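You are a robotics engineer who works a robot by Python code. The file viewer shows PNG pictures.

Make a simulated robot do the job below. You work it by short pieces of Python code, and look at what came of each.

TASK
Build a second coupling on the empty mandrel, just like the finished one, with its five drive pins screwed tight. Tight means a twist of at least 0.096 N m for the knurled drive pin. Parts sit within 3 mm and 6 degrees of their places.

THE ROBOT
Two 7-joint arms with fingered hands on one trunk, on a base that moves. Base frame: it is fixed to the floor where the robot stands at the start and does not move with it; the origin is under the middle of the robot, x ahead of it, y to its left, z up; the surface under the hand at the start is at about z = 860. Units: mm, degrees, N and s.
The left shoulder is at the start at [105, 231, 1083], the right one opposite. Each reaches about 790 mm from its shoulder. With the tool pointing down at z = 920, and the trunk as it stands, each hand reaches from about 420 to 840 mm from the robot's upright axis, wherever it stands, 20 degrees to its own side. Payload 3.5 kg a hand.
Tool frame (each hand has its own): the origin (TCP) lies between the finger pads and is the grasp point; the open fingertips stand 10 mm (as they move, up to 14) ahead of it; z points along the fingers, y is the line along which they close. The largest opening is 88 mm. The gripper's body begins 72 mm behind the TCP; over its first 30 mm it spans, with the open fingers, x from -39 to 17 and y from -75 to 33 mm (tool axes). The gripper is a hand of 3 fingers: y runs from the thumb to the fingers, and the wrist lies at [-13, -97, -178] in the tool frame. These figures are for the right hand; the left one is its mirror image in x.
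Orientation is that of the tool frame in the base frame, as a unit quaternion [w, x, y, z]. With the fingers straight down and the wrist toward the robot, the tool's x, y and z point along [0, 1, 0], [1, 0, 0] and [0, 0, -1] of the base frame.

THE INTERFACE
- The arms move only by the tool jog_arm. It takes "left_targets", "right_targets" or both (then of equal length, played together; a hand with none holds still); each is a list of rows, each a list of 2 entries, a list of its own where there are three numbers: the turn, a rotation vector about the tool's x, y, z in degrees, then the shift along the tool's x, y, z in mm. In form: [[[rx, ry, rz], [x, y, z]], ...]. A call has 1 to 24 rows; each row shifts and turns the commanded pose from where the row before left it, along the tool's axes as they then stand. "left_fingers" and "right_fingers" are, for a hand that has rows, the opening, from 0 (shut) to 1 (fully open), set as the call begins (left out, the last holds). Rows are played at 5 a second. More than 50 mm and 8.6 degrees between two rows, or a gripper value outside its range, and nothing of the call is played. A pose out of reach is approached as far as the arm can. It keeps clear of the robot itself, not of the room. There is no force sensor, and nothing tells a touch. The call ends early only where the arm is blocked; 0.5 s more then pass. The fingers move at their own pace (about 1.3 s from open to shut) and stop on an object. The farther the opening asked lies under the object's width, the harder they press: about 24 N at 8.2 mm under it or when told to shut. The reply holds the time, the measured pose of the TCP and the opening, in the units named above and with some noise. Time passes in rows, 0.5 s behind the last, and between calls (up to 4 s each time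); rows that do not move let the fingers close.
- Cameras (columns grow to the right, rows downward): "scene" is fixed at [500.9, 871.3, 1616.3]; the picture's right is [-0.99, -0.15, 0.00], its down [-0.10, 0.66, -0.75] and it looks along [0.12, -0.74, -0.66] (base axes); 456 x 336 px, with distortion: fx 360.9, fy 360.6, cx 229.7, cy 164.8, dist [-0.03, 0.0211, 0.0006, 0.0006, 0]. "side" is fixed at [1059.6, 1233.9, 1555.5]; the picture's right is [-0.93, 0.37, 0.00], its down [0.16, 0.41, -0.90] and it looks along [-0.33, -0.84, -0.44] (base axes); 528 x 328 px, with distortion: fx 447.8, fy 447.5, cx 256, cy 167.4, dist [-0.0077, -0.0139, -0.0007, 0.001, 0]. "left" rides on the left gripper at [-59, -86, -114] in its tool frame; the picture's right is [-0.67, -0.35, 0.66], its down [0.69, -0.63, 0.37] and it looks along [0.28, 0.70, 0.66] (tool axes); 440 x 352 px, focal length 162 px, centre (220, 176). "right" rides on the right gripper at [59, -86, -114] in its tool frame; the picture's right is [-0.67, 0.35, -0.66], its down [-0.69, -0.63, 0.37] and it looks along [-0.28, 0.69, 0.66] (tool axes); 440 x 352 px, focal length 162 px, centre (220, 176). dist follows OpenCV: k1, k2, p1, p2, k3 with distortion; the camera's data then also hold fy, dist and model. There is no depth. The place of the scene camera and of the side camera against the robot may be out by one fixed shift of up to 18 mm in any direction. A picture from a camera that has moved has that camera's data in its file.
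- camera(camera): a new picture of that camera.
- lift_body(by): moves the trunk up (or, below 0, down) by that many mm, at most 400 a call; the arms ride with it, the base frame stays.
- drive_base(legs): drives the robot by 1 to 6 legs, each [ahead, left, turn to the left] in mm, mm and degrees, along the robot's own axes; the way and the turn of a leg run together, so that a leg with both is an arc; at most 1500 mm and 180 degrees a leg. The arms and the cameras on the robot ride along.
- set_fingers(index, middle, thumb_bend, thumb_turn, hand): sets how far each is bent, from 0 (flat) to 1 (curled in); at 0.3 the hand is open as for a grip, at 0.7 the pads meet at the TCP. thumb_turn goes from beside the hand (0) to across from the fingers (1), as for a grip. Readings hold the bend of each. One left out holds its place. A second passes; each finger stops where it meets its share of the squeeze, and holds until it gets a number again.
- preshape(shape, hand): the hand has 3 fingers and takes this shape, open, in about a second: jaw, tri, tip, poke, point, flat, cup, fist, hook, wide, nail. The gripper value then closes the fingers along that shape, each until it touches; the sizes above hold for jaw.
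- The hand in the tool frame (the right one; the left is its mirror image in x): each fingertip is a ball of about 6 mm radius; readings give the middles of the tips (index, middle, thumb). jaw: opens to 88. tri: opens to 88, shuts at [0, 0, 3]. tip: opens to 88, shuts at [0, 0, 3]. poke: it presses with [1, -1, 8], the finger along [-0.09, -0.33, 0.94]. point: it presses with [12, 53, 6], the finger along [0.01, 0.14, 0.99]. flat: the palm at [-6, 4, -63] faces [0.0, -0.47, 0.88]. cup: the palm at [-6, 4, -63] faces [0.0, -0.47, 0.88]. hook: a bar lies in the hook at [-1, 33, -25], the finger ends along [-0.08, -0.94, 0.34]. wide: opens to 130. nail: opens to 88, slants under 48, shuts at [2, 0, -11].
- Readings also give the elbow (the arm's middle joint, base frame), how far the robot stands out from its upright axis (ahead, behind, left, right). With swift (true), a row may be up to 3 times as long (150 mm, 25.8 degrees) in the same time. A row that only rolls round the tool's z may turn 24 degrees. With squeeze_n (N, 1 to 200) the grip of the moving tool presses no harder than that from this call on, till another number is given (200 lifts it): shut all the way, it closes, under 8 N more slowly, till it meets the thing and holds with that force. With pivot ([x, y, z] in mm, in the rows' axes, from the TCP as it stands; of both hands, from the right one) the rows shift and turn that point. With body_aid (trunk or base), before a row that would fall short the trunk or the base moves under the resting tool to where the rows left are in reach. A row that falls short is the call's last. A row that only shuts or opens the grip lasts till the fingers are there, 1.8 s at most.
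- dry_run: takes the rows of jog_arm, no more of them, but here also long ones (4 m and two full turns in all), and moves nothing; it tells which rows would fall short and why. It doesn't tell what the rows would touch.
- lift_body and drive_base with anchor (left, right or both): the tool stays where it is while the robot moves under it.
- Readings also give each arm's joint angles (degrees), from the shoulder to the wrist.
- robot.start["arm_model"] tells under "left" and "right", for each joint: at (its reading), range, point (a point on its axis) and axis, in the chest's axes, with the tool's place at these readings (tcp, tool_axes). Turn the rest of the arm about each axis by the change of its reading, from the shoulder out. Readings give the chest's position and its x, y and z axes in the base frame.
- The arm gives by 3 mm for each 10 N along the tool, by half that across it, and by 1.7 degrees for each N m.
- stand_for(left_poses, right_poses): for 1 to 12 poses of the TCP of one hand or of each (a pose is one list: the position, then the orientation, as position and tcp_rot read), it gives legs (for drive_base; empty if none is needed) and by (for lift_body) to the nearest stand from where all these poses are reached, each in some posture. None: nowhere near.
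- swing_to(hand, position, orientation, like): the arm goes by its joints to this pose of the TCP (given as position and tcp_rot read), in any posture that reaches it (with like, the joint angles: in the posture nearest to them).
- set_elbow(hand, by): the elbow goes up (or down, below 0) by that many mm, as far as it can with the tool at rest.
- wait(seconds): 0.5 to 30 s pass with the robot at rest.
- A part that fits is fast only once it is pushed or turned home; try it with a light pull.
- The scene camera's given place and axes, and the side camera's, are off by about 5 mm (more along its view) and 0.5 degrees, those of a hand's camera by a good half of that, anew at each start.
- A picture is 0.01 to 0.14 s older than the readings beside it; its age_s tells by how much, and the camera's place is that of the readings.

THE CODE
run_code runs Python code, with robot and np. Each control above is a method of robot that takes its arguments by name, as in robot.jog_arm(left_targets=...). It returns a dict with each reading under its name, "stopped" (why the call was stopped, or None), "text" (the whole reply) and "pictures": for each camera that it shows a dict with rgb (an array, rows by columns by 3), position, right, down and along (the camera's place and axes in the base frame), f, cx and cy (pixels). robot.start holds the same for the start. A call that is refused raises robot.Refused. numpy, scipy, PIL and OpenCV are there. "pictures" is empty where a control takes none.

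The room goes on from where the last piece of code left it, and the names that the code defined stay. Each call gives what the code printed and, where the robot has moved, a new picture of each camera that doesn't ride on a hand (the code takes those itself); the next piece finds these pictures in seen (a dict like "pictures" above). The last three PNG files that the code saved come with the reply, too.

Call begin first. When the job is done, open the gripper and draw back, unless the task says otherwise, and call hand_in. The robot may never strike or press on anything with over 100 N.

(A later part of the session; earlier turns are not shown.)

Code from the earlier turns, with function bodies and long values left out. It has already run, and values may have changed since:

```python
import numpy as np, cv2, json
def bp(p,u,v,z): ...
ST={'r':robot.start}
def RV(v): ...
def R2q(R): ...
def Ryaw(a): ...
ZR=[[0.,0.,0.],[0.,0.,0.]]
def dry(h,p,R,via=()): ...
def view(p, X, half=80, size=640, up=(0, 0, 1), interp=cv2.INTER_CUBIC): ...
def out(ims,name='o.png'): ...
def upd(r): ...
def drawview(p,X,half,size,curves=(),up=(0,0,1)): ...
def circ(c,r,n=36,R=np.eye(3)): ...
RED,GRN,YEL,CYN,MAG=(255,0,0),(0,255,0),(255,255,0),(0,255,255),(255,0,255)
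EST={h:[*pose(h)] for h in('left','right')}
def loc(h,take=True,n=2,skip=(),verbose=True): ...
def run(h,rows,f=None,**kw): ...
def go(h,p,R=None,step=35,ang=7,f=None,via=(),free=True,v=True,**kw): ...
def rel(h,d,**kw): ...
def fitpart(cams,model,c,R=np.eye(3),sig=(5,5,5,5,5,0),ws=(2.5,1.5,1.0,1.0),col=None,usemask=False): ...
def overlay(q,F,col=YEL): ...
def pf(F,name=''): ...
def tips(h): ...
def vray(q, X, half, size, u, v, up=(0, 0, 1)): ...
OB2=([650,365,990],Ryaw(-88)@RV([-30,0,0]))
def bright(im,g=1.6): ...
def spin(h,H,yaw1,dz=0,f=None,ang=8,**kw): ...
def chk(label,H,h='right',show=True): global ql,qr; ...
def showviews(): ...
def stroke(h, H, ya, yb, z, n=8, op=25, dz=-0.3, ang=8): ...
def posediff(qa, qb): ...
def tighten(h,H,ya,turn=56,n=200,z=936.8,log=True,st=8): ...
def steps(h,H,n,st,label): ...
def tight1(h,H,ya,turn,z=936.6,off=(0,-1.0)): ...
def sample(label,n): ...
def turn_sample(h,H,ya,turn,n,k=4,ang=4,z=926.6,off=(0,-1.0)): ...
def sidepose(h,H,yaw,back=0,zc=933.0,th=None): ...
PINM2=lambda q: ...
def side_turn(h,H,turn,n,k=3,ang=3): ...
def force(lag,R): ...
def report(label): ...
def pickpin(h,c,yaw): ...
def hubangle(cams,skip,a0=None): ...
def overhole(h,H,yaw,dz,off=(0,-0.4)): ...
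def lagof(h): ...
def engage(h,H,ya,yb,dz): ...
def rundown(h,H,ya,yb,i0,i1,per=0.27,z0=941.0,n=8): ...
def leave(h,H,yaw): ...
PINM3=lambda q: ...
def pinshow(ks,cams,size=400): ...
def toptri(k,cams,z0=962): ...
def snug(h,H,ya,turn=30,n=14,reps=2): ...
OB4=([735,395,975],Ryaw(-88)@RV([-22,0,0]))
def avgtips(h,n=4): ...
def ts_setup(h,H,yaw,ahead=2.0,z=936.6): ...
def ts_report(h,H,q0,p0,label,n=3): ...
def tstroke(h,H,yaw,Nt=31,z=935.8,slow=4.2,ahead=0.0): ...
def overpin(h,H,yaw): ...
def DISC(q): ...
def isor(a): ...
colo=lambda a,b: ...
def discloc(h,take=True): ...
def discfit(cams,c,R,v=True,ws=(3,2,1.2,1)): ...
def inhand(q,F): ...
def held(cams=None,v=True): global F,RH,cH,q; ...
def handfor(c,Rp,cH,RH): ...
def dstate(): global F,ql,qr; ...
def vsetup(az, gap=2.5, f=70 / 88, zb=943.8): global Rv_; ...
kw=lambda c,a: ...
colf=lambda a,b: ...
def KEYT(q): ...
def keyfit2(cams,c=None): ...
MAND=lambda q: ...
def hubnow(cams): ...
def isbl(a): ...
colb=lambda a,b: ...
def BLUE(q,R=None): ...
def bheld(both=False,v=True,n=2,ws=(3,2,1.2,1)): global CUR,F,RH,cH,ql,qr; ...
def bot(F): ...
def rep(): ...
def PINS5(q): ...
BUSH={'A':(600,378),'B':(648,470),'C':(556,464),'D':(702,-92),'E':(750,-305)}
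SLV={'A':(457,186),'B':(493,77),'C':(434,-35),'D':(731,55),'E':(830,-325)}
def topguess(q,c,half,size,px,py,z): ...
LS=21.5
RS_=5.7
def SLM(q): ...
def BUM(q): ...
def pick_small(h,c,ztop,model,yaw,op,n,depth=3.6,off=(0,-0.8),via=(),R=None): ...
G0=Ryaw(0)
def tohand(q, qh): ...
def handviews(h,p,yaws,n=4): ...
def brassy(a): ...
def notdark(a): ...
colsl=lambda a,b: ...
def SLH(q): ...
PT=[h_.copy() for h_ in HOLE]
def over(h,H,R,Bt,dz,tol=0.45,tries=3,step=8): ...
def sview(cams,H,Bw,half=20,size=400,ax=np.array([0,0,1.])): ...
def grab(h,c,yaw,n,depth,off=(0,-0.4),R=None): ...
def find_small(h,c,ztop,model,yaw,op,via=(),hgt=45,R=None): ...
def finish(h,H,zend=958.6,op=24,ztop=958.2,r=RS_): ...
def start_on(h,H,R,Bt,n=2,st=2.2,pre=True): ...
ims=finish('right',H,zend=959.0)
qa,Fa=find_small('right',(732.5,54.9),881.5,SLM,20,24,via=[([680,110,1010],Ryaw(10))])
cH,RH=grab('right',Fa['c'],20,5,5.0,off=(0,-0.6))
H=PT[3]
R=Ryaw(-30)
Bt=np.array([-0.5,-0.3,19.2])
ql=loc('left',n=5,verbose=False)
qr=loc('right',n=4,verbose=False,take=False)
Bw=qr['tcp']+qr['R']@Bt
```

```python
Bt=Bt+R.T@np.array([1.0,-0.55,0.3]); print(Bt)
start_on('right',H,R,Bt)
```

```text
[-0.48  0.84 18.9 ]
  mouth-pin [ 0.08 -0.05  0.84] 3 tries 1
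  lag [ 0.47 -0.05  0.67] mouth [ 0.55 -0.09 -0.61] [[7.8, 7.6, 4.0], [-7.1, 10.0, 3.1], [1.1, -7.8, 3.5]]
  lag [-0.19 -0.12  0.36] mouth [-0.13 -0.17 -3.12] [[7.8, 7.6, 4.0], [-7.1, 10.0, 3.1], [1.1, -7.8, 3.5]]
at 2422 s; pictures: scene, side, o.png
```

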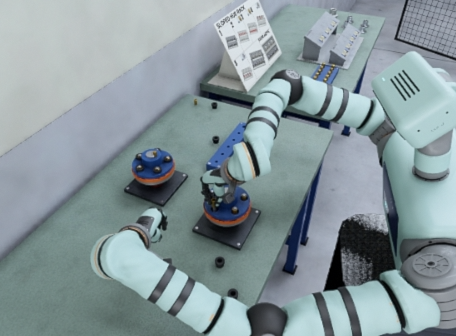

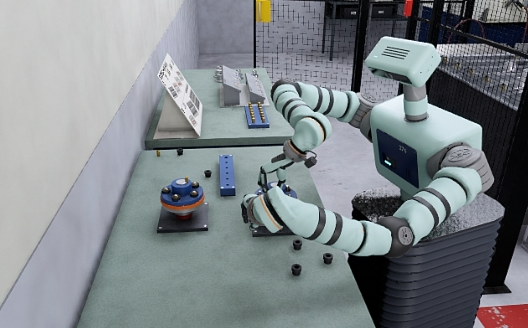

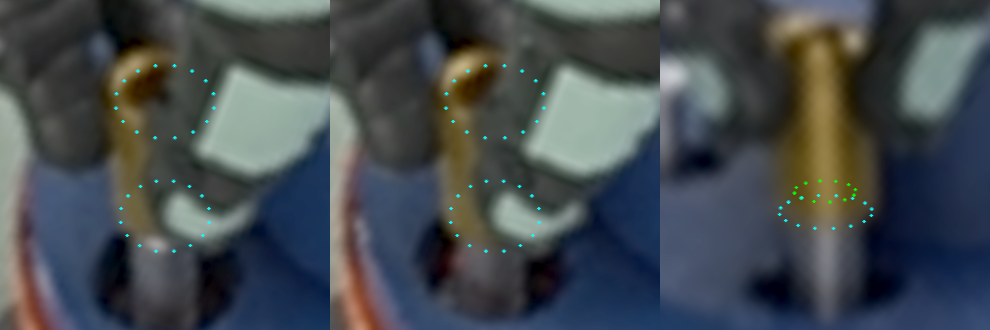

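```python
ims=finish('right',H); out(ims)
go('right',[640,100,1030],Ryaw(0),v=False); print(ST['r']['right_joint angles'],ST['r']['right_elbow'])
for nm,c in (('sleeve',SLV['E']),('bush',BUSH['E'])):
    for yw in (-60,-30,0):
        print(nm,yw,dry('right',np.r_[c,879],Ryaw(yw),via=[(np.array([700,-150,1000.]),Ryaw(yw/2)),(np.r_[c,930],Ryaw(yw))]).split('\n')[0][:330])
print(robot.stand_for(right_poses=[[*map(float,SLV['E']),879.]+list(R2q(Ryaw(-30))),[*map(float,SLV['E']),930.]+list(R2q(Ryaw(-30)))])['text'])
```

```text
lag [-0.44  0.42  0.37] z 974.3
  lag [-0.55  0.29  0.45] z 966.7
  lag [-0.2   0.48  0.76] z 959.4
[96.7, 66.5, -50.5, 111.6, 108.1, -113.6, 101.3] [419.2, -155.2, 1121.5]
sleeve -60 right hand would fall short: row 2, 3 (row 2: the arm is stretched; short by 63.0 mm and 8.0 degrees; no clear posture reaches the last pose from here; it does with the base 100.0 mm ahead and 0.0 to the left and the trunk moved by -150.0; with body_aid the robot looks for a place from which the rows are in reach)
sleeve -30 right hand would fall short: row 2, 3 (row 2: the arm is stretched; short by 58.0 mm and 4.0 degrees; no clear posture reaches the last pose from here; it does with the base 71.0 mm ahead and -71.0 to the left; with body_aid the robot looks for a place from which the rows are in reach)
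sleeve 0 right hand would fall short: row 2, 3 (row 2: the arm is stretched; short by 81.0 mm and 0.0 degrees; no clear posture reaches the last pose from here; it does with the base 71.0 mm ahead and -71.0 to the left and the trunk moved by -150.0; with body_aid the robot looks for a place from which the rows are in reach)
bush -60 every row is in reach
bush -30 every row is in reach
bush 0 every row is in reach
legs: [[150.0, -75.0, 0.0]]
by: 0.0
at 2431 s; pictures: scene, side, o.png
```

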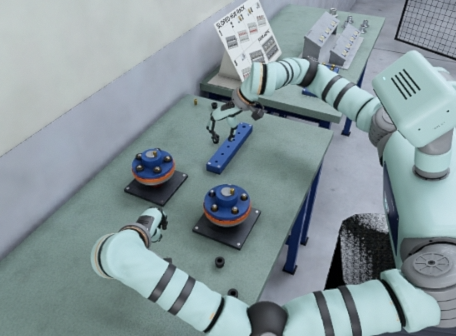

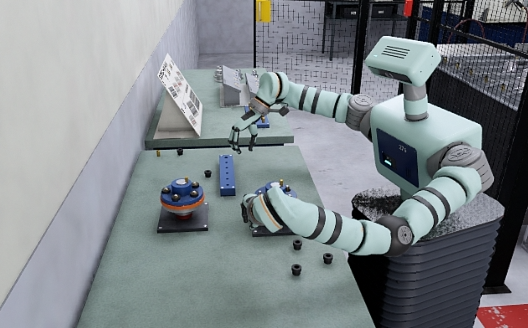

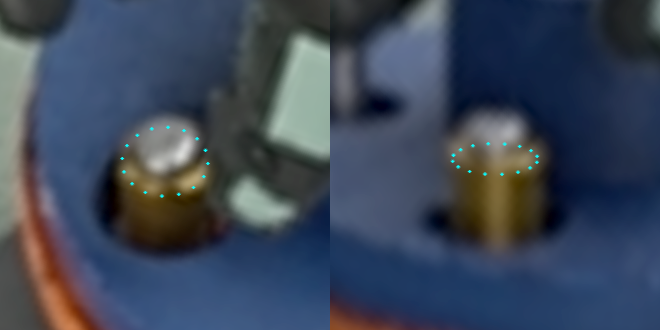

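```python
go('left',*OB2,v=False); loc('left')
qa,Fa=find_small('right',(704,-95),880.0,BUM,10,36,hgt=50)
im0=bright(drawview(qa,Fa['c']-[0,0,8],25,400,[overlay(qa,Fa,CYN)]),1.5); out([im0])
```

```text
loc left M1 M3 M4 d [-1.4 -0.5  0.8] res 0.1 sd [0.22 0.37 0.37] tcp [650.18 362.36 989.52] -EST [-0.14 -2.08 -0.27]
  loc right K1 K2 d [-0.59 -0.28  0.18] res 0.1 sd [0.3  0.34 0.5 ] tcp [702.97 -96.49 933.82] -EST [-0.82 -1.28  3.36]
  blob [-1.36 -1.77  0.  ]
  found c [701.76 -96.45 880.  ] rot [0. 0. 0.] n [108] res 0.13
   [63.4, 76.5, -32.0, 91.2, 97.9, -81.1, 40.7]
at 2435 s; pictures: scene, side, o.png
```

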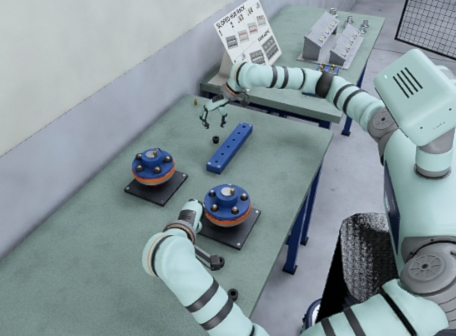

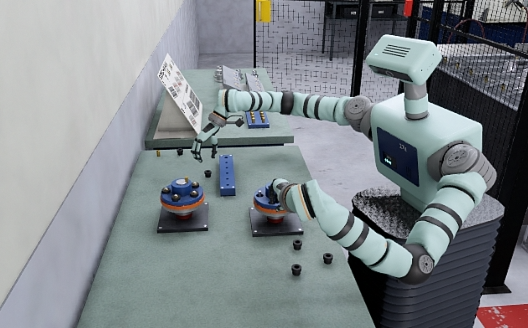

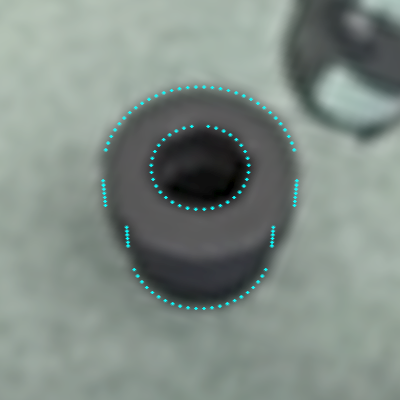

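```python
qb_,Fb=find_small('right',Fa['c'],880.0,BUM,36,36,hgt=40)
cH,RH=grab('right',(Fa['c']+Fb['c'])/2,36,6,3.8,off=(0,-0.6)); print(cH)
H=PT[4]; R=Ryaw(36); Bt=np.array([-0.2,-0.6,19.4])
go('right',H+[0,0,50]-R@Bt,R,via=[(np.array([670,-50,985.]),R),([610,170,1035],R)],step=25,v=False); loc('right',verbose=False)
go('right',H+[0,0,14]-R@Bt,R,step=12,v=False); loc('right',verbose=False)
qr=over('right',H,R,Bt,4.0); ql=loc('left',n=5,verbose=False); qr=loc('right',n=4,verbose=False,take=False); tips('right')
Bw=qr['tcp']+qr['R']@Bt
def bview(cams,H,Bw,half=24,size=440,Rb=np.eye(3),g=1.7):
    return [bright(drawview(q_,H+[0,0,6],half,size,[(circ(H-[0,0,0.4],3.75,12),GRN),(Bw+np.vstack([circ([0,0,0],9.4,24),circ([0,0,20],11.8,24),circ([0,0,20],5.9,16)])@Rb.T,CYN)]),g) for q_ in cams]
out([bview((qr,ql),H,Bw),[bright(view(q_,H+[0,0,6],24,440),1.7) for q_ in (qr,ql)]])
```

```text
loc right F1 F2 K1 K2 d [ 0.01 -1.03  0.2 ] res 0.11 sd [0.26 0.4  0.43] tcp [703.2  -95.4  919.53] -EST [ 1.44  1.04 -0.47]
  blob [1.5  1.08 0.  ]
  found c [702.15 -95.49 880.  ] rot [0. 0. 0.] n [107] res 0.12
   [61.6, 72.0, -26.9, 80.6, 114.8, -84.2, 4.7]
  at [ 0.1   0.17 -0.31] 3 3
   right tri 16.3 [0.6, 0.61, 0.63, 1.0] [[7.6, 16.3, 3.3], [-6.9, 15.8, 3.1], [0.3, -13.9, 3.9]]
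   right tri 16.3 [0.6, 0.61, 0.63, 1.0] [[7.6, 16.3, 3.3], [-6.9, 15.8, 3.1], [0.3, -13.9, 3.9]]
[-0.06 -0.61 -1.04]
  mouth-pin [-0.05  0.26  3.85] 3 tries 3
   right tri 15.4 [0.61, 0.61, 0.64, 1.0] [[6.3, 14.7, 2.8], [-6.9, 15.8, 3.1], [0.4, -14.1, 3.7]]
at 2451 s; pictures: scene, side, o.png
```

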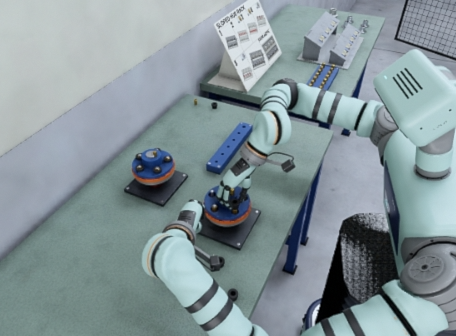

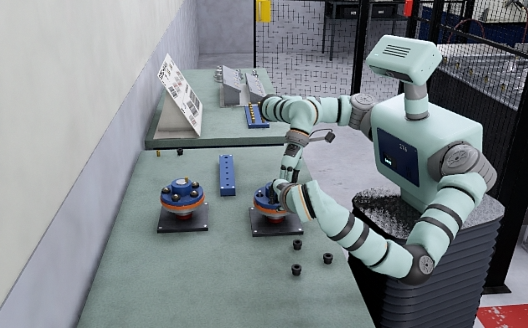

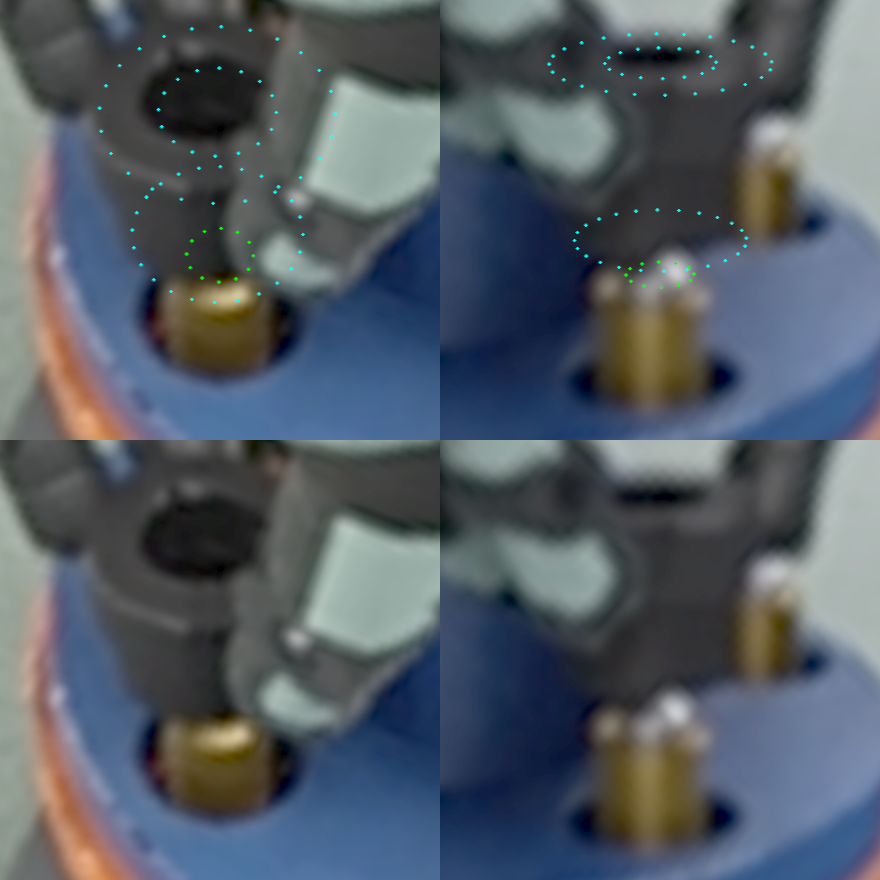

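```python
Bt=Bt+R.T@np.array([0.6,1.3,0.9]); print(Bt)
def borefit(q,Bt):
    c=q['tcp']+q['R']@(Bt-[0,0,20]); g=dict(q); g['rgb']=np.clip(q['rgb'].astype(np.float32)*3,0,255).astype(np.uint8)
    M=lambda q_:[dict(t='c',z=0,r=5.9,arc='near',span=175,ds=0.6)]
    dk=lambda a,b:(np.minimum(a.mean(1),b.mean(1))<0.62*np.maximum(a.mean(1),b.mean(1)))&(np.minimum(a.mean(1),b.mean(1))<75)
    F=fitpart([g],M,c,sig=(3,3,0,0,0,0),ws=(3,2,1.2,1),col=dk); return q['R'].T@(F['c']-q['tcp'])+[0,0,20],F['n'],F['res']
print(borefit(qr,Bt))
qr=over('right',H,R,Bt,-1.5,tol=0.4)
def steps(h,H,Bt,n,st=2.0,lim=1.3):
    for i in range(n):
        rel(h,[0,0,-st],v=False,free=False); q=loc(h,take=False,verbose=False); lag=q['tcp']-EST[h][0]; m=q['tcp']+q['R']@Bt
        print('  lag',lag.round(2),'mouth',(m-H)[:2].round(2),'z %.1f'%m[2],borefit(q,Bt)[0].round(1),ST['r'][h+'_fingertips'][2])
        if lag[2]>lim: return False,q
    return True,q
ok,qr=steps('right',H,Bt,3); ql=loc('left',n=3,verbose=False)
out(bview((qr,ql),H-[0,0,6],qr['tcp']+qr['R']@Bt))
```

```text
[ 0.5   0.65 18.5 ]
(array([ 0.46,  1.09, 18.5 ]), [60], 0.13)
  mouth-pin [-0.31 -0.13 -1.04] 4 tries 3
  lag [-0.35  0.48 -0.33] mouth [-0.64  0.35] z 958.8 [ 0.4  1.1 18.5] [0.4, -14.1, 3.7]
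  lag [-0.23  0.9   0.8 ] mouth [-0.51  0.76] z 958.0 [ 0.6  1.2 18.5] [0.4, -14.1, 3.7]
  lag [-0.2   0.91  0.1 ] mouth [-0.46  0.78] z 955.3 [ 0.5  1.2 18.5] [0.4, -14.1, 3.7]
at 2454 s; pictures: scene, side, o.png
```

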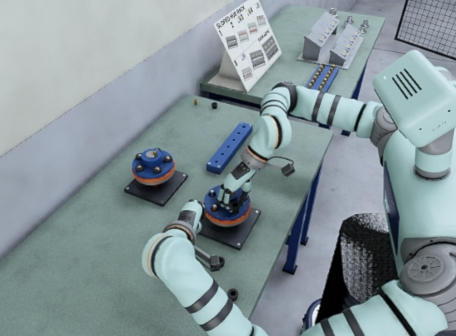

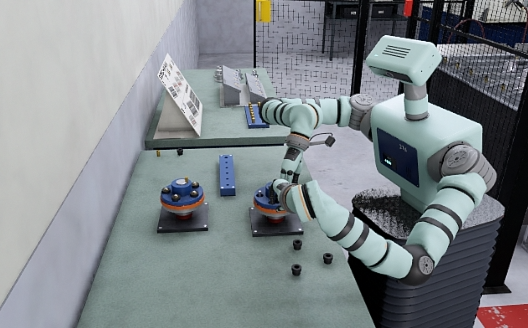

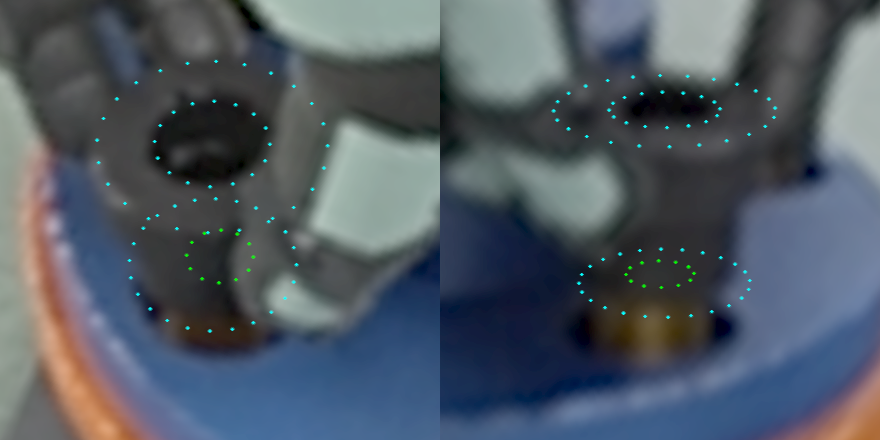

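```python
rel('right',[0.2,-0.5,-2.5],v=False,free=False)
ok,qr=steps('right',H,Bt,4); ql=loc('left',n=3,verbose=False)
out(bview((qr,ql),H-[0,0,10],qr['tcp']+qr['R']@Bt))
```

```text
lag [-0.14  0.29 -0.03] mouth [-0.22 -0.34] z 950.7 [ 0.4  1.  18.5] [0.4, -14.1, 3.7]
  lag [-0.33  0.35  0.25] mouth [-0.41 -0.29] z 948.9 [ 0.5  1.2 18.5] [0.4, -14.1, 3.7]
  lag [-0.66  0.59  0.05] mouth [-0.72 -0.04] z 946.7 [-1.   2.8 18.5] [0.0, -10.7, 2.4]
  lag [-0.29  0.94  0.57] mouth [-0.39  0.32] z 945.2 [ 1.5 -2.5 18.5] [0.2, -10.1, 2.1]
at 2457 s; pictures: scene, side, o.png
```

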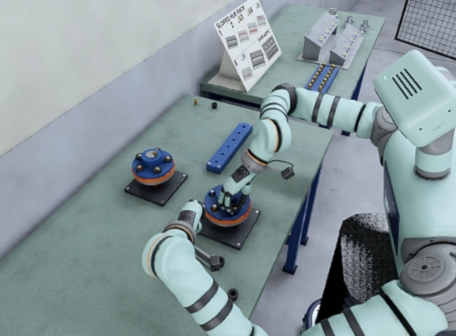

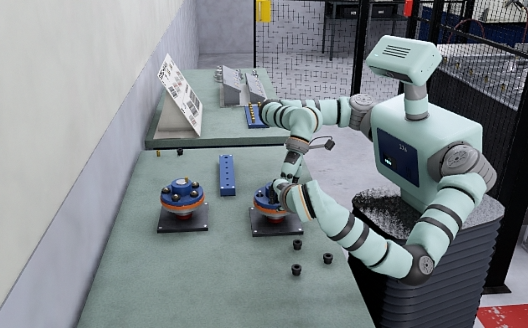

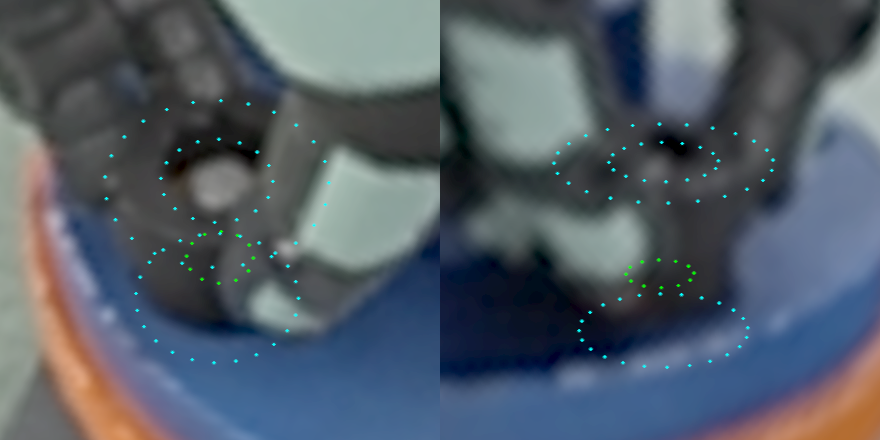

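```python
tips('right')
run('right',[ZR]*3,36/88); rel('right',[0,0,26],step=6,v=False)
qr=loc('right',n=5,verbose=False); ql=loc('left',n=5,verbose=False)
out([bview((qr,ql),H-[0,0,10],np.r_[H[:2],937.0]),bview((qr,ql),H-[0,0,10],np.r_[H[:2],949.0])])
```

```text
right tri 12.9 [0.64, 0.63, 0.65, 1.0] [[6.9, 12.0, 2.7], [-6.9, 14.9, 2.9], [0.2, -10.1, 2.1]]
at 2460 s; pictures: scene, side, o.png
```

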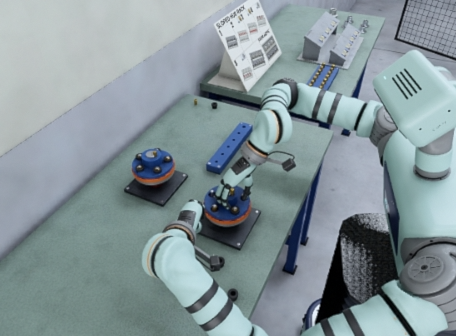

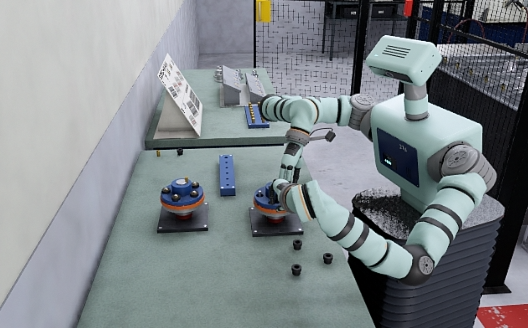

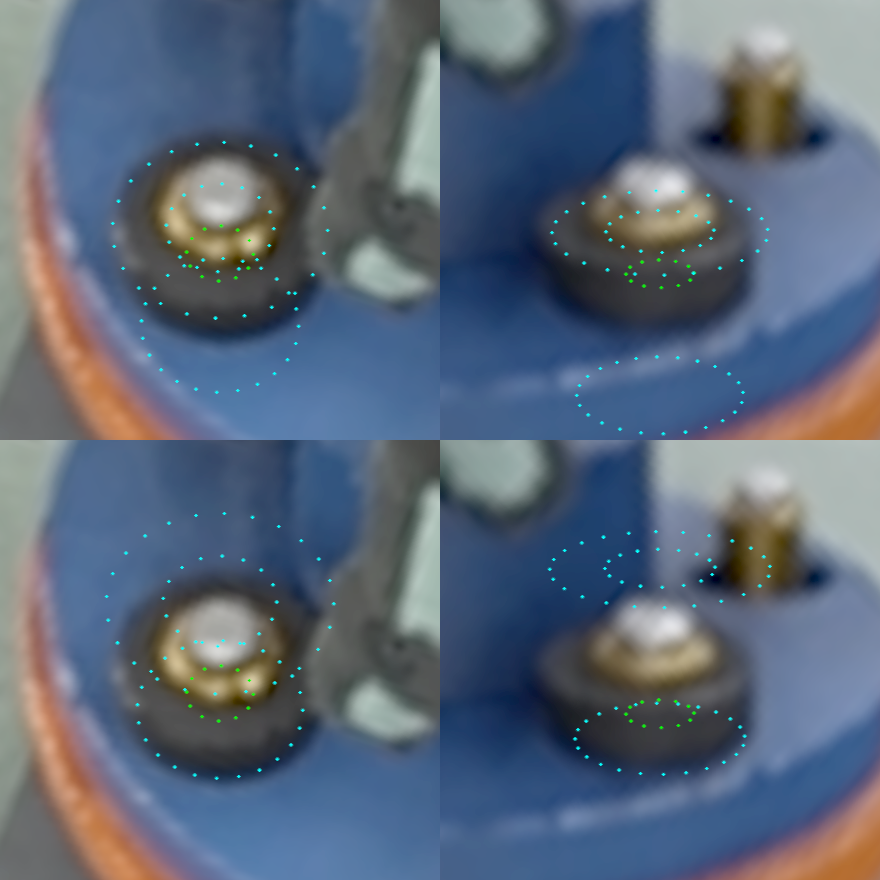

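```python
rel('right',[0,0,40],step=12,v=False); go('right',[680,120,1010],Ryaw(70),via=[([620,200,1035],Ryaw(50))],v=False); loc('right')
upd(robot.preshape(shape='tri',hand='left'))
qa,Fa=find_small('left',(599.94,388.3),880.0,BUM,-60,36,hgt=42)
cH,RH=grab('left',Fa['c'],-60,6,3.5,off=(0,0.0)); print(cH)
H=PT[3]; R=Ryaw(-40); Bt=cH+[0,0,20]
go('left',H+[0,0,50]-R@Bt,R,via=[(np.array([605,370,1000.]),Ryaw(-55))],step=22,v=False); ql=loc('left',verbose=False,n=3)
b=borefit(ql,Bt); print(b); Bt=b[0]
go('left',H+[0,0,14]-R@Bt,R,step=12,v=False); loc('left',verbose=False)
ql=over('left',H,R,Bt,3.0); qr=loc('right',n=5,verbose=False); ql=loc('left',n=4,verbose=False,take=False); tips('left'); print(borefit(ql,Bt),ST['r']['left_joint angles'])
Bw=ql['tcp']+ql['R']@Bt
out([bview((ql,qr),H,Bw),[bright(view(q_,H+[0,0,6],24,440),1.7) for q_ in (ql,qr)]])
```

```text
loc right M2 M3 F1 K1 K2 d [1.1  0.7  0.81] res 0.09 sd [0.2  0.19 0.26] tcp [ 678.1   120.4  1009.57] -EST [-1.06  0.75 -0.11]
  loc left M3 M4 d [-0.53 -0.7   0.76] res 0.39 sd [0.26 0.39 0.48] tcp [601.84 387.36 922.79] -EST [ 1.04 -0.84  0.58]
  blob [2.71 0.57 0.  ]
  found c [600.83 388.01 880.  ] rot [0. 0. 0.] n [110] res 0.18
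   [63.3, 50.1, -24.6, 112.2, 107.4, -100.9, 31.5]
  at [ 0.22  0.17 -0.48] 2 1
   left tri 18.8 [0.62, 0.63, 0.61, 1.0] [[-8.1, 15.6, 3.4], [6.9, 13.7, 3.2], [-0.3, -16.1, 1.5]]
   left tri 18.8 [0.62, 0.63, 0.62, 1.0] [[-8.1, 15.6, 3.4], [6.9, 13.7, 3.2], [-0.4, -16.2, 2.7]]
[-0.28  0.07 -0.86]
(array([-0.56, -0.2 , 19.14]), [60], 0.23)
  mouth-pin [-0.39  0.37  2.89] 5 tries 3
   left tri 19.1 [0.62, 0.63, 0.61, 1.0] [[-8.1, 15.6, 3.4], [6.9, 13.7, 3.2], [-0.8, -15.8, 2.5]]
(array([-0.57, -0.13, 19.14]), [60], 0.24) [87.0, 41.6, -41.2, 104.0, 98.9, -104.5, 65.3]
at 2479 s; pictures: scene, side, o.png
```

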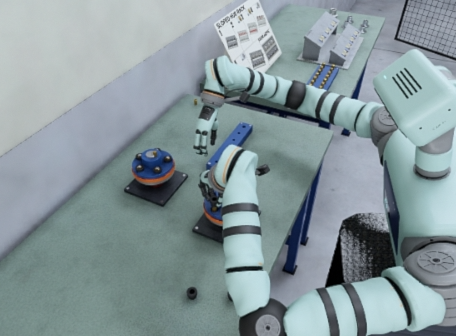

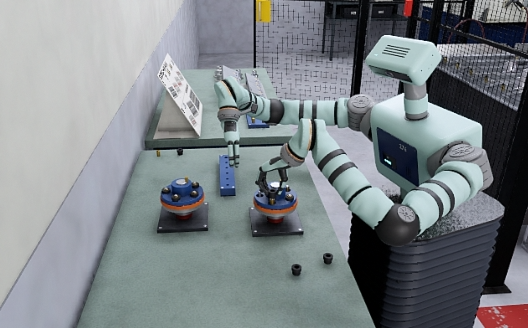

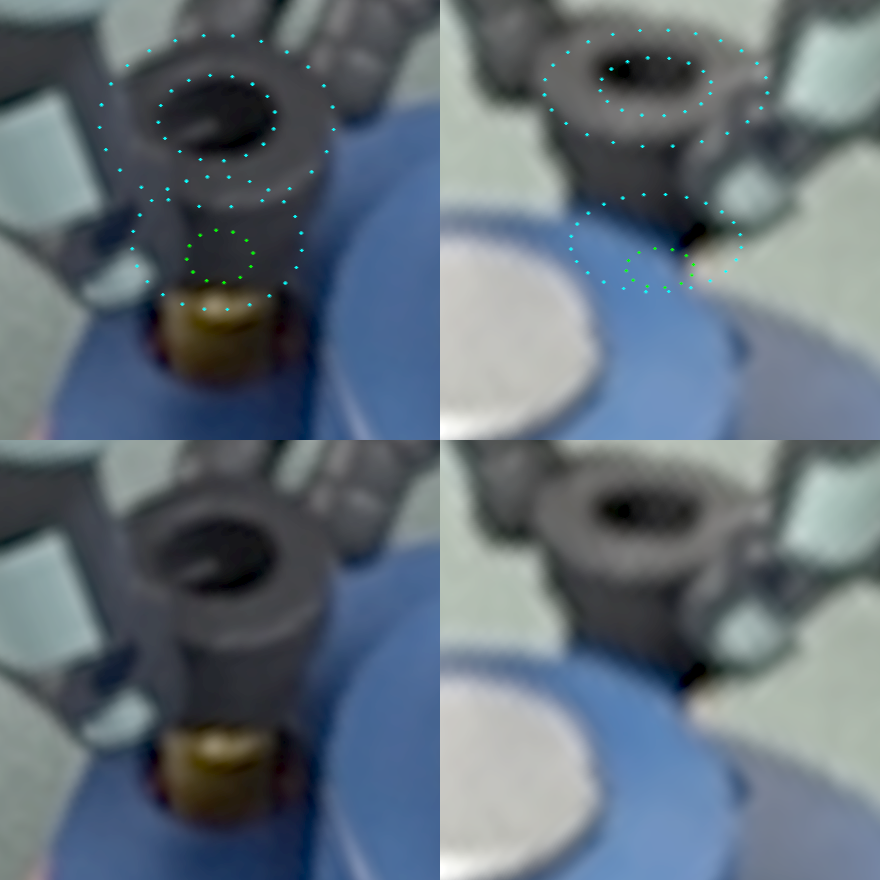

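```python
Bt=Bt+R.T@np.array([-1.0,0.1,1.2]); print(Bt,borefit(ql,Bt))
ql=over('left',H,R,Bt,-1.5,tol=0.4)
ok,ql=steps('left',H,Bt,3,st=2.2); print(ok)
ims=bview((ql,),H-[0,0,6],ql['tcp']+ql['R']@Bt)
if ok:
    ok,ql=steps('left',H,Bt,3,st=2.2); ims+=bview((ql,),H-[0,0,6],ql['tcp']+ql['R']@Bt)
out(ims)
```

```text
[-1.12 -1.03 17.94] (array([-1.14, -1.09, 17.94]), [60], 0.26)
  mouth-pin [ 0.17 -0.13 -1.65] 5 tries 1
  lag [-0.25  0.26 -0.04] mouth [-0.06  0.18] z 958.4 [-1.3 -1.1 17.9] [-0.8, -15.8, 2.5]
  lag [ 0.05  0.53 -0.06] mouth [0.22 0.39] z 956.2 [-1.3 -1.1 17.9] [-0.8, -15.8, 2.5]
  lag [ 0.1  -0.07  0.19] mouth [ 0.28 -0.17] z 954.3 [-1.1 -1.1 17.9] [-0.8, -15.8, 2.5]
True
  lag [ 0.21 -0.23 -0.04] mouth [ 0.38 -0.34] z 951.8 [-1.4 -1.4 17.9] [-0.8, -15.8, 2.5]
  lag [ 0.11 -0.07  0.23] mouth [ 0.27 -0.19] z 949.9 [-1.5 -1.1 17.9] [-0.8, -15.8, 2.5]
  lag [-0.06  0.01 -0.16] mouth [ 0.11 -0.1 ] z 947.3 [-1.5 -0.9 17.9] [-0.8, -15.8, 2.5]
at 2483 s; pictures: scene, side, o.png
```

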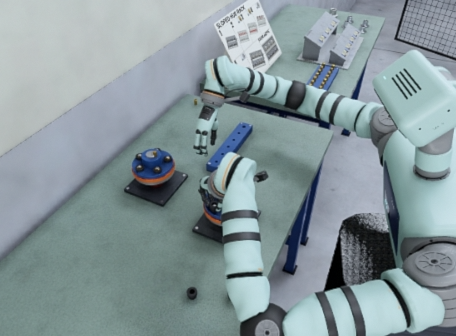

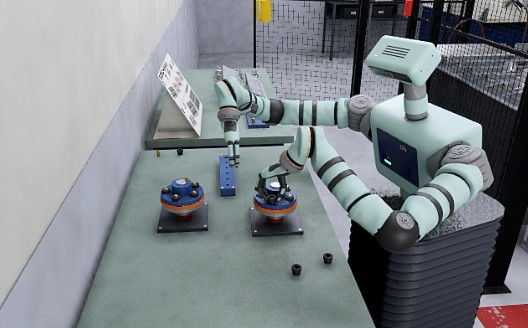

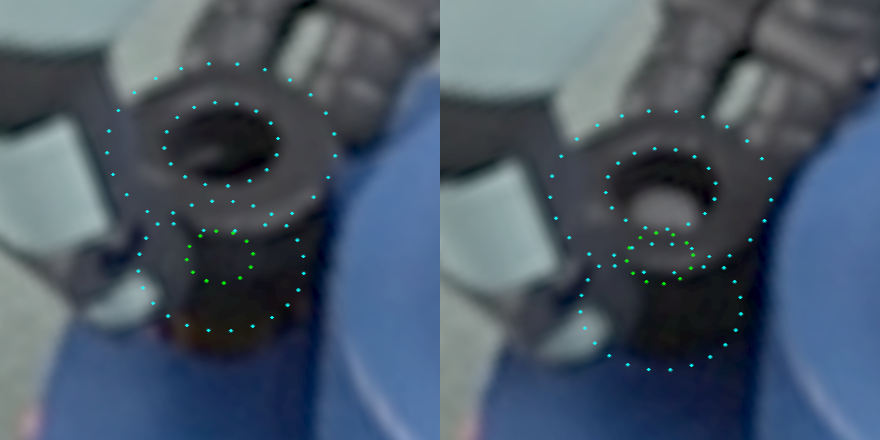

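```python
def bfinish(h,H,Bt):
    n=int((EST[h][0][2]-958.4)//2.0)
    if n>0: ok,q=steps(h,H,Bt,n,st=(EST[h][0][2]-958.4)/n)
    run(h,[ZR]*3,36/88); rel(h,[0,0,28],step=6,v=False); q=loc(h,n=4,verbose=False); rel(h,[0,0,40],step=12,v=False)
    return bview((q,),H-[0,0,8],np.r_[H[:2],937.0],size=400)
ims=bfinish('left',H,Bt)
qa,Fa=find_small('left',(555.5,468),880.0,BUM,-50,36,hgt=42,via=[([590,400,1010],Ryaw(-45))])
ims.append(bright(drawview(qa,Fa['c']-[0,0,8],25,400,[overlay(qa,Fa,CYN)]),1.5)); out(ims)
```

```text
lag [0.23 0.3  0.38] mouth [0.39 0.16] z 945.5 [-1.4 -0.8 17.9] [-0.4, -14.8, 2.5]
  lag [-0.08 -0.21  0.37] mouth [ 0.1  -0.32] z 943.2 [-0.1 -2.7 17.9] [-1.5, -13.4, 0.7]
  lag [-0.1   0.58  0.14] mouth [0.04 0.43] z 940.6 [ 0.4 -0.8 17.9] [0.9, -12.0, 2.1]
  loc left M1 M3 M4 d [-0.01 -0.12  0.3 ] res 0.16 sd [0.36 0.39 0.39] tcp [554.2  466.46 921.23] -EST [-0.88 -1.71 -0.67]
  blob [ 0.73 -0.66  0.  ]
  found c [554.83 467.52 880.  ] rot [0. 0. 0.] n [108] res 0.25
   [48.5, 65.7, -13.7, 125.5, 109.4, -95.9, 36.9]
at 2492 s; pictures: scene, side, o.png
```

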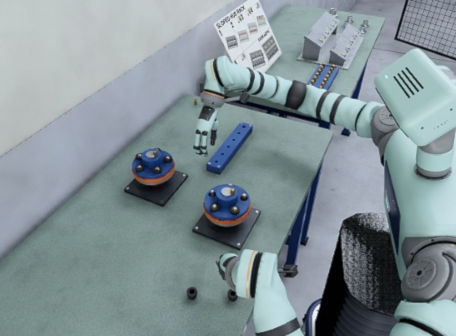

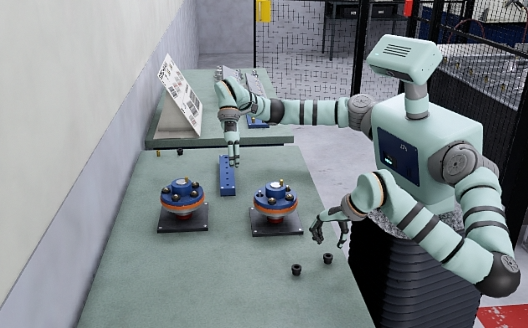

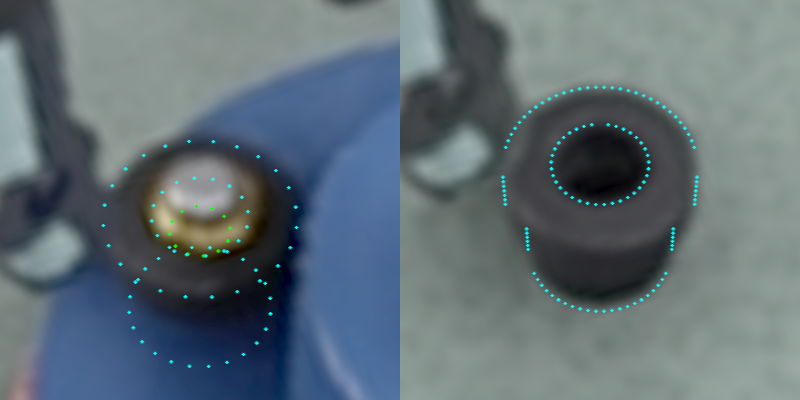

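```python
go('right',[580,90,985],Ryaw(55)@RV([-15,0,0]),f=0.2,v=False); loc('right')
cH,RH=grab('left',(Fa['c']+[555.4,468,880])/2,-50,6,3.3,off=(-0.4,-0.3)); print(cH)
H=PT[0]; R=Ryaw(-72); Bt=cH+[0,0,19.2]
go('left',H+[0,0,50]-R@Bt,R,via=[(np.array([550,400,1000.]),Ryaw(-60))],step=22,v=False); ql=loc('left',verbose=False,n=3)
b=borefit(ql,Bt); print(b); Bt=b[0]
go('left',H+[0,0,14]-R@Bt,R,step=12,v=False); loc('left',verbose=False)
ql=over('left',H,R,Bt,3.0); qr=loc('right',n=5,verbose=False); ql=loc('left',n=4,verbose=False,take=False); tips('left'); print(borefit(ql,Bt),ST['r']['left_joint angles'],qr['position'],ql['position'])
Bw=ql['tcp']+ql['R']@Bt
out([bview((ql,qr),H,Bw),[bright(view(q_,H+[0,0,6],24,440),1.7) for q_ in (ql,qr)]])
```

```text
loc right M2 M3 M4 K1 d [ 1.49  0.13 -1.79] res 0.23 sd [0.27 0.26 0.27] tcp [582.52  89.8  985.49] -EST [ 1.96  0.15 -0.1 ]
  at [ 0.12 -0.2   0.31] 4 2
   left tri 17.0 [0.62, 0.63, 0.62, 1.0] [[-7.1, 13.5, 3.9], [7.6, 12.7, 2.4], [-0.2, -16.1, 2.9]]
   left tri 17.0 [0.62, 0.63, 0.62, 1.0] [[-7.1, 13.5, 3.9], [7.6, 12.7, 2.4], [-0.2, -16.1, 2.9]]
[-0.2  -0.57 -0.43]
(array([-1.61, -0.48, 18.76]), [60], 0.26)
  mouth-pin [0.04 0.4  2.72] 3 tries 1
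   left tri 16.8 [0.62, 0.63, 0.62, 1.0] [[-8.1, 14.4, 2.8], [6.6, 12.9, 3.7], [-0.6, -15.5, 2.9]]
(array([-1.38, -0.47, 18.76]), [59], 0.22) [85.7, 35.0, -37.9, 105.5, 110.8, -102.8, 40.9] [ 468.66   29.04 1076.45] [ 478.03  306.26 1101.  ]
at 2506 s; pictures: scene, side, o.png
```

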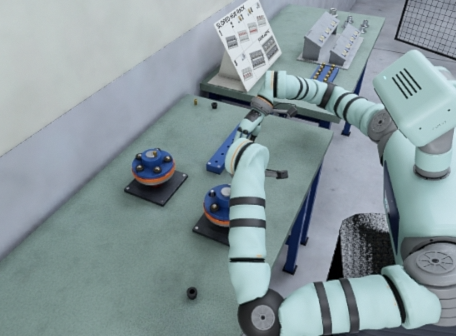

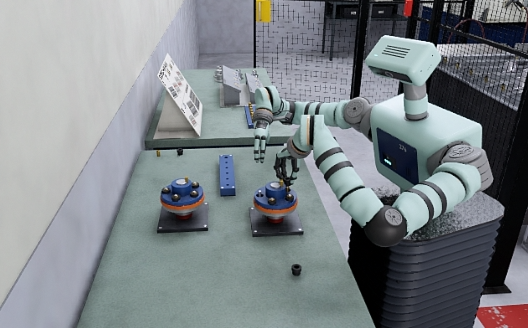

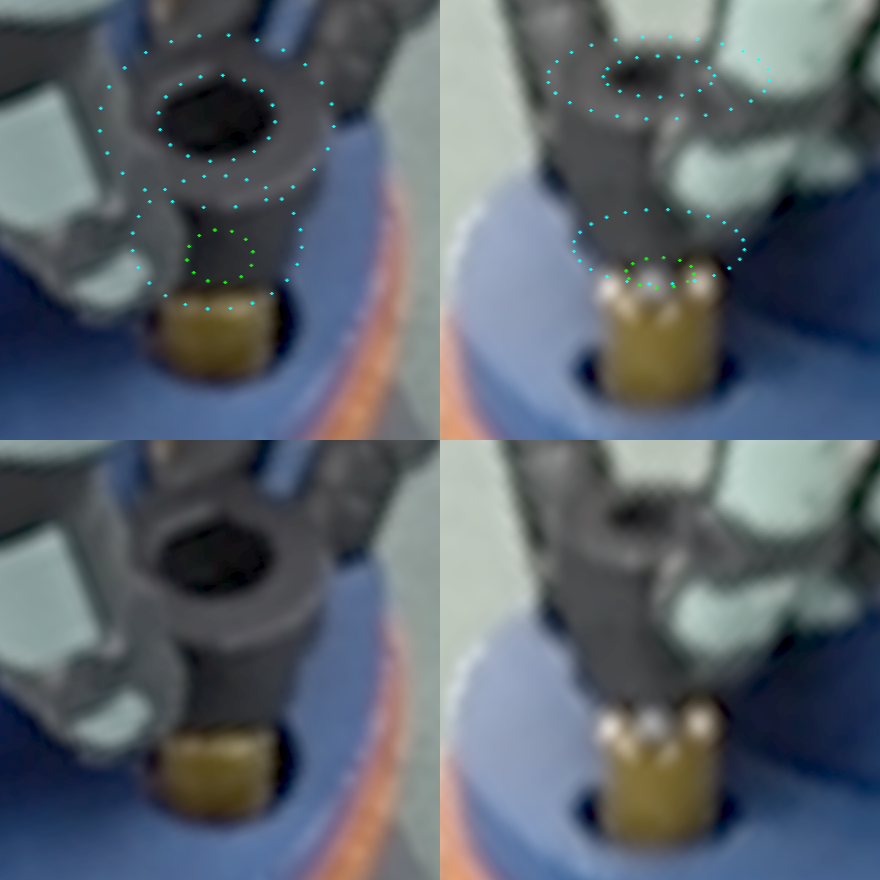

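```python
ql=over('left',H,R,Bt,-1.5,tol=0.4)
ok,ql=steps('left',H,Bt,4,st=2.2); print(ok); qr=loc('right',n=3,verbose=False)
ims=bview((ql,qr),H-[0,0,8],ql['tcp']+ql['R']@Bt,size=400)
if ok: ims+=bfinish('left',H,Bt)
out(ims)
```

```text
mouth-pin [ 0.3   0.09 -1.35] 3 tries 1
  lag [-0.03 -0.24  0.11] mouth [ 0.26 -0.15] z 958.8 [-1.4 -0.5 18.8] [-0.6, -15.5, 2.9]
  lag [-0.01 -0.45 -0.3 ] mouth [ 0.26 -0.37] z 956.2 [-1.4 -0.6 18.8] [-0.6, -15.5, 2.9]
  lag [-0.32 -0.68  0.51] mouth [-0.03 -0.57] z 954.8 [-1.4 -0.6 18.8] [-0.6, -15.5, 2.9]
  lag [-0.39  0.23 -0.27] mouth [-0.08  0.29] z 951.9 [-0.7 -0.6 18.8] [1.3, -16.5, 3.4]
True
  lag [-0.09  0.07  0.11] mouth [0.2  0.16] z 950.2 [-2.  -1.  18.8] [-0.2, -15.9, 2.9]
  lag [ 0.08 -0.15  0.3 ] mouth [ 0.35 -0.09] z 948.3 [-2.1 -1.7 18.8] [-1.5, -16.0, 2.9]
  lag [-0.18 -0.13  0.21] mouth [ 0.12 -0.07] z 946.1 [-1.7 -0.1 18.8] [-0.4, -12.6, 1.5]
  lag [-0.2  -0.06  0.73] mouth [0.08 0.02] z 944.5 [-2.8 -4.2 18.8] [-0.4, -12.6, 1.5]
  lag [-0.28 -0.1   0.5 ] mouth [ 0.03 -0.02] z 942.2 [-2.6 -2.  18.8] [-0.4, -12.6, 1.5]
  lag [-0.25  0.1   1.15] mouth [0.04 0.15] z 940.8 [-1.3 -0.7 18.8] [-0.4, -12.6, 1.5]
at 2517 s; pictures: scene, side, o.png
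```

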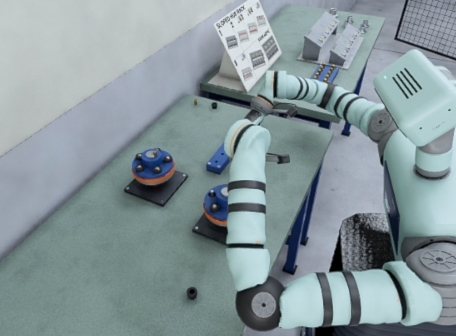

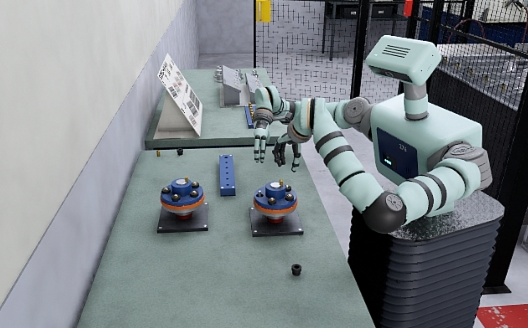

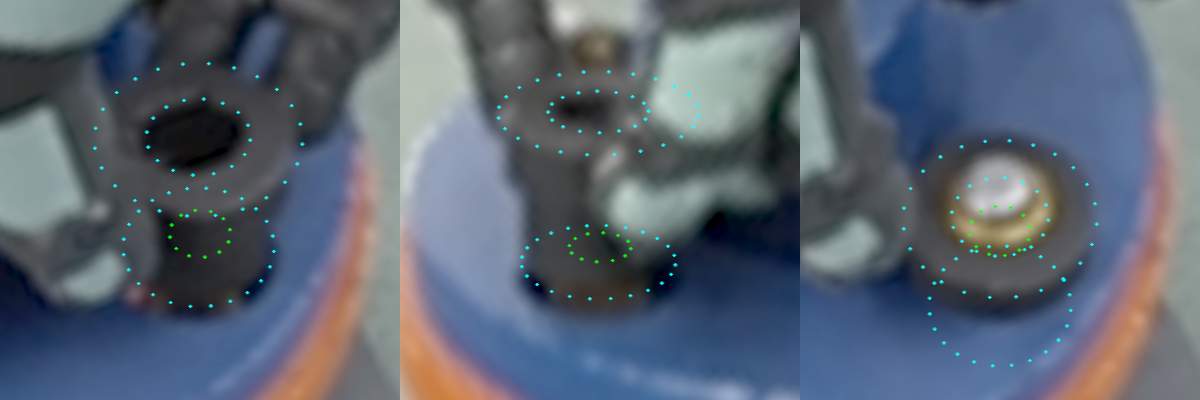

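```python
go('left',*OB2,via=[([590,320,1040],None)],f=0.1,v=False); loc('left')
qa,Fa=find_small('right',BUSH['E'],880.0,BUM,-30,36,hgt=50,via=[([620,0,1000],Ryaw(20)),([710,-220,980],Ryaw(-20))])
out([bright(drawview(qa,Fa['c']-[0,0,8],25,400,[overlay(qa,Fa,CYN)]),1.5),cv2.resize(bright(qa['rgb'],1.2),(500,400))])
```

```text
loc left M1 M3 M4 F2 d [-0.1   0.06 -0.3 ] res 0.11 sd [0.22 0.33 0.34] tcp [650.38 365.53 989.29] -EST [-0.01  0.46 -0.78]
  loc right no landmarks; tcp [ 747.83 -305.73  927.61] -EST [-1.26 -0.59 -1.41]
  blob None
  found c [ 747.47 -305.55  880.  ] rot [0. 0. 0.] n [68] res 0.28
   [72.5, 70.0, -32.0, 49.3, 81.6, -81.7, 45.7]
at 2523 s; pictures: scene, side, o.png
```

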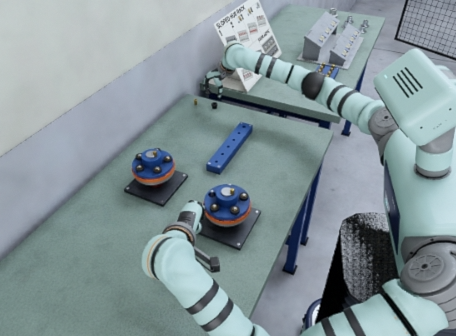

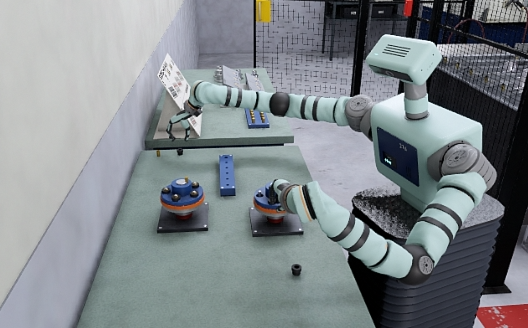

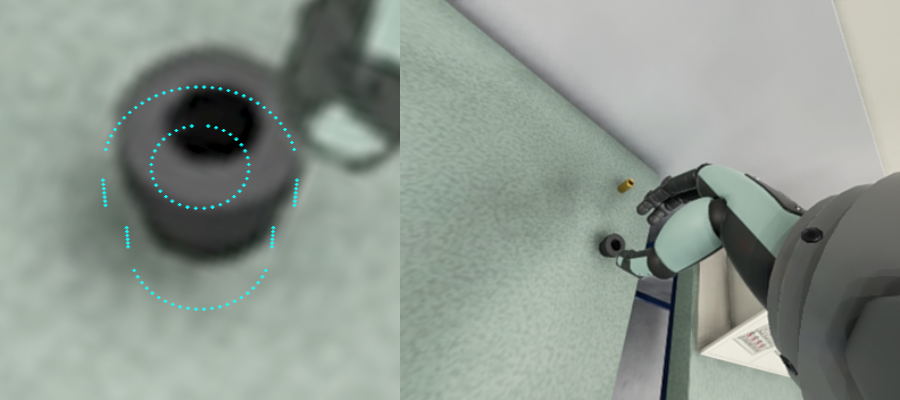

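```python
c=bp(*vray(qa,Fa['c']-[0,0,8],25,400,212,122),880); Fa=fitpart([qa],BUM,c,sig=(6,6,0,0,0,0),ws=(3,2,1.2,1)); pf(Fa)
qb_,Fb=find_small('right',Fa['c'],880.0,BUM,10,36,hgt=42)
qc_,Fc=find_small('right',Fa['c'],880.0,BUM,-45,36,hgt=42)
F3=fitpart([qa,qb_,qc_],BUM,Fa['c'],sig=(6,6,3,0,0,0),ws=(3,2,1.2,1)); pf(F3)
out([bright(drawview(q_,F3['c']-[0,0,8],25,400,[overlay(q_,F3,CYN)]),1.5) for q_ in (qa,qb_,qc_)])
```

```text
c [ 749.04 -311.89  880.  ] rot [0. 0. 0.] n [106] res 0.2
  ! right hand out of reach, approached as far as the arm can : row 6 (row 6: the arm is stretched; short by 2.0 mm and 4.0 degrees)
Traceback (most recent call last):
  File "code225", line 2, in <module>
    qb_,Fb=find_small('right',Fa['c'],880.0,BUM,10,36,hgt=42)
           ~~~~~~~~~~^^^^^^^^^^^^^^^^^^^^^^^^^^^^^^^^^^^^^^^^
  File "code204", line 15, in find_small
    go(h,c+[0,0,hgt],R,f=op/88,via=via,v=False); q=loc(h,n=4)
    ~~^^^^^^^^^^^^^^^^^^^^^^^^^^^^^^^^^^^^^^^^^
  File "code26", line 64, in go
    r=run(h,rows,f,**kw); e,w=err(h,*EST[h])
  File "code26", line 51, in run
    sync(h); raise RuntimeError('move fell short at %s'%pose(h)[0])
             ^^^^^^^^^^^^^^^^^^^^^^^^^^^^^^^^^^^^^^^^^^^^^^^^^^^^^^
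RuntimeError: move fell short at [ 749.4 -311.3  922.7]
at 2525 s; pictures: scene, side
```

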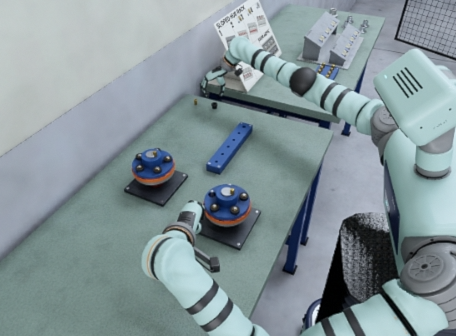

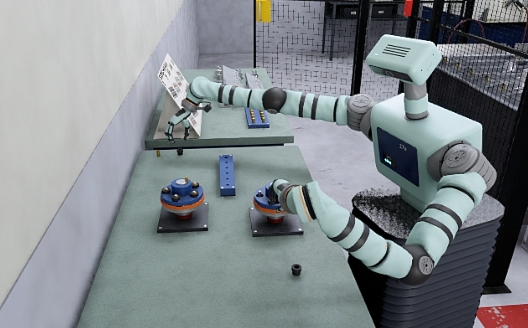

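```python
qb_=loc('right',n=4); Fb=fitpart([qb_],BUM,Fa['c'],sig=(6,6,0,0,0,0),ws=(4,3,2,1.2,1)); pf(Fb)
qc_,Fc=find_small('right',Fa['c'],880.0,BUM,-42,36,hgt=42)
F3=fitpart([qa,qb_,qc_],BUM,Fa['c'],sig=(6,6,3,0,0,0),ws=(3,2,1.2,1)); pf(F3)
out([bright(drawview(q_,F3['c']-[0,0,8],25,400,[overlay(q_,F3,CYN)]),1.5) for q_ in (qa,qb_,qc_)])
```

```text
loc right no landmarks; tcp [ 748.95 -312.54  923.02] -EST [-0.45 -1.24  0.32]
 c [ 749.06 -312.49  880.  ] rot [0. 0. 0.] n [110] res 0.15
  loc right no landmarks; tcp [ 747.12 -309.8   922.17] -EST [-1.92  2.09  0.17]
  blob [ 1.68 -6.6   0.  ]
  found c [ 749.58 -313.05  880.  ] rot [0. 0. 0.] n [109] res 0.15
   [72.7, 68.9, -33.6, 50.5, 75.5, -85.5, 61.2]
 c [ 749.3  -312.64  879.65] rot [0. 0. 0.] n [104, 110, 111] res 0.23
at 2527 s; pictures: scene, side, o.png
```

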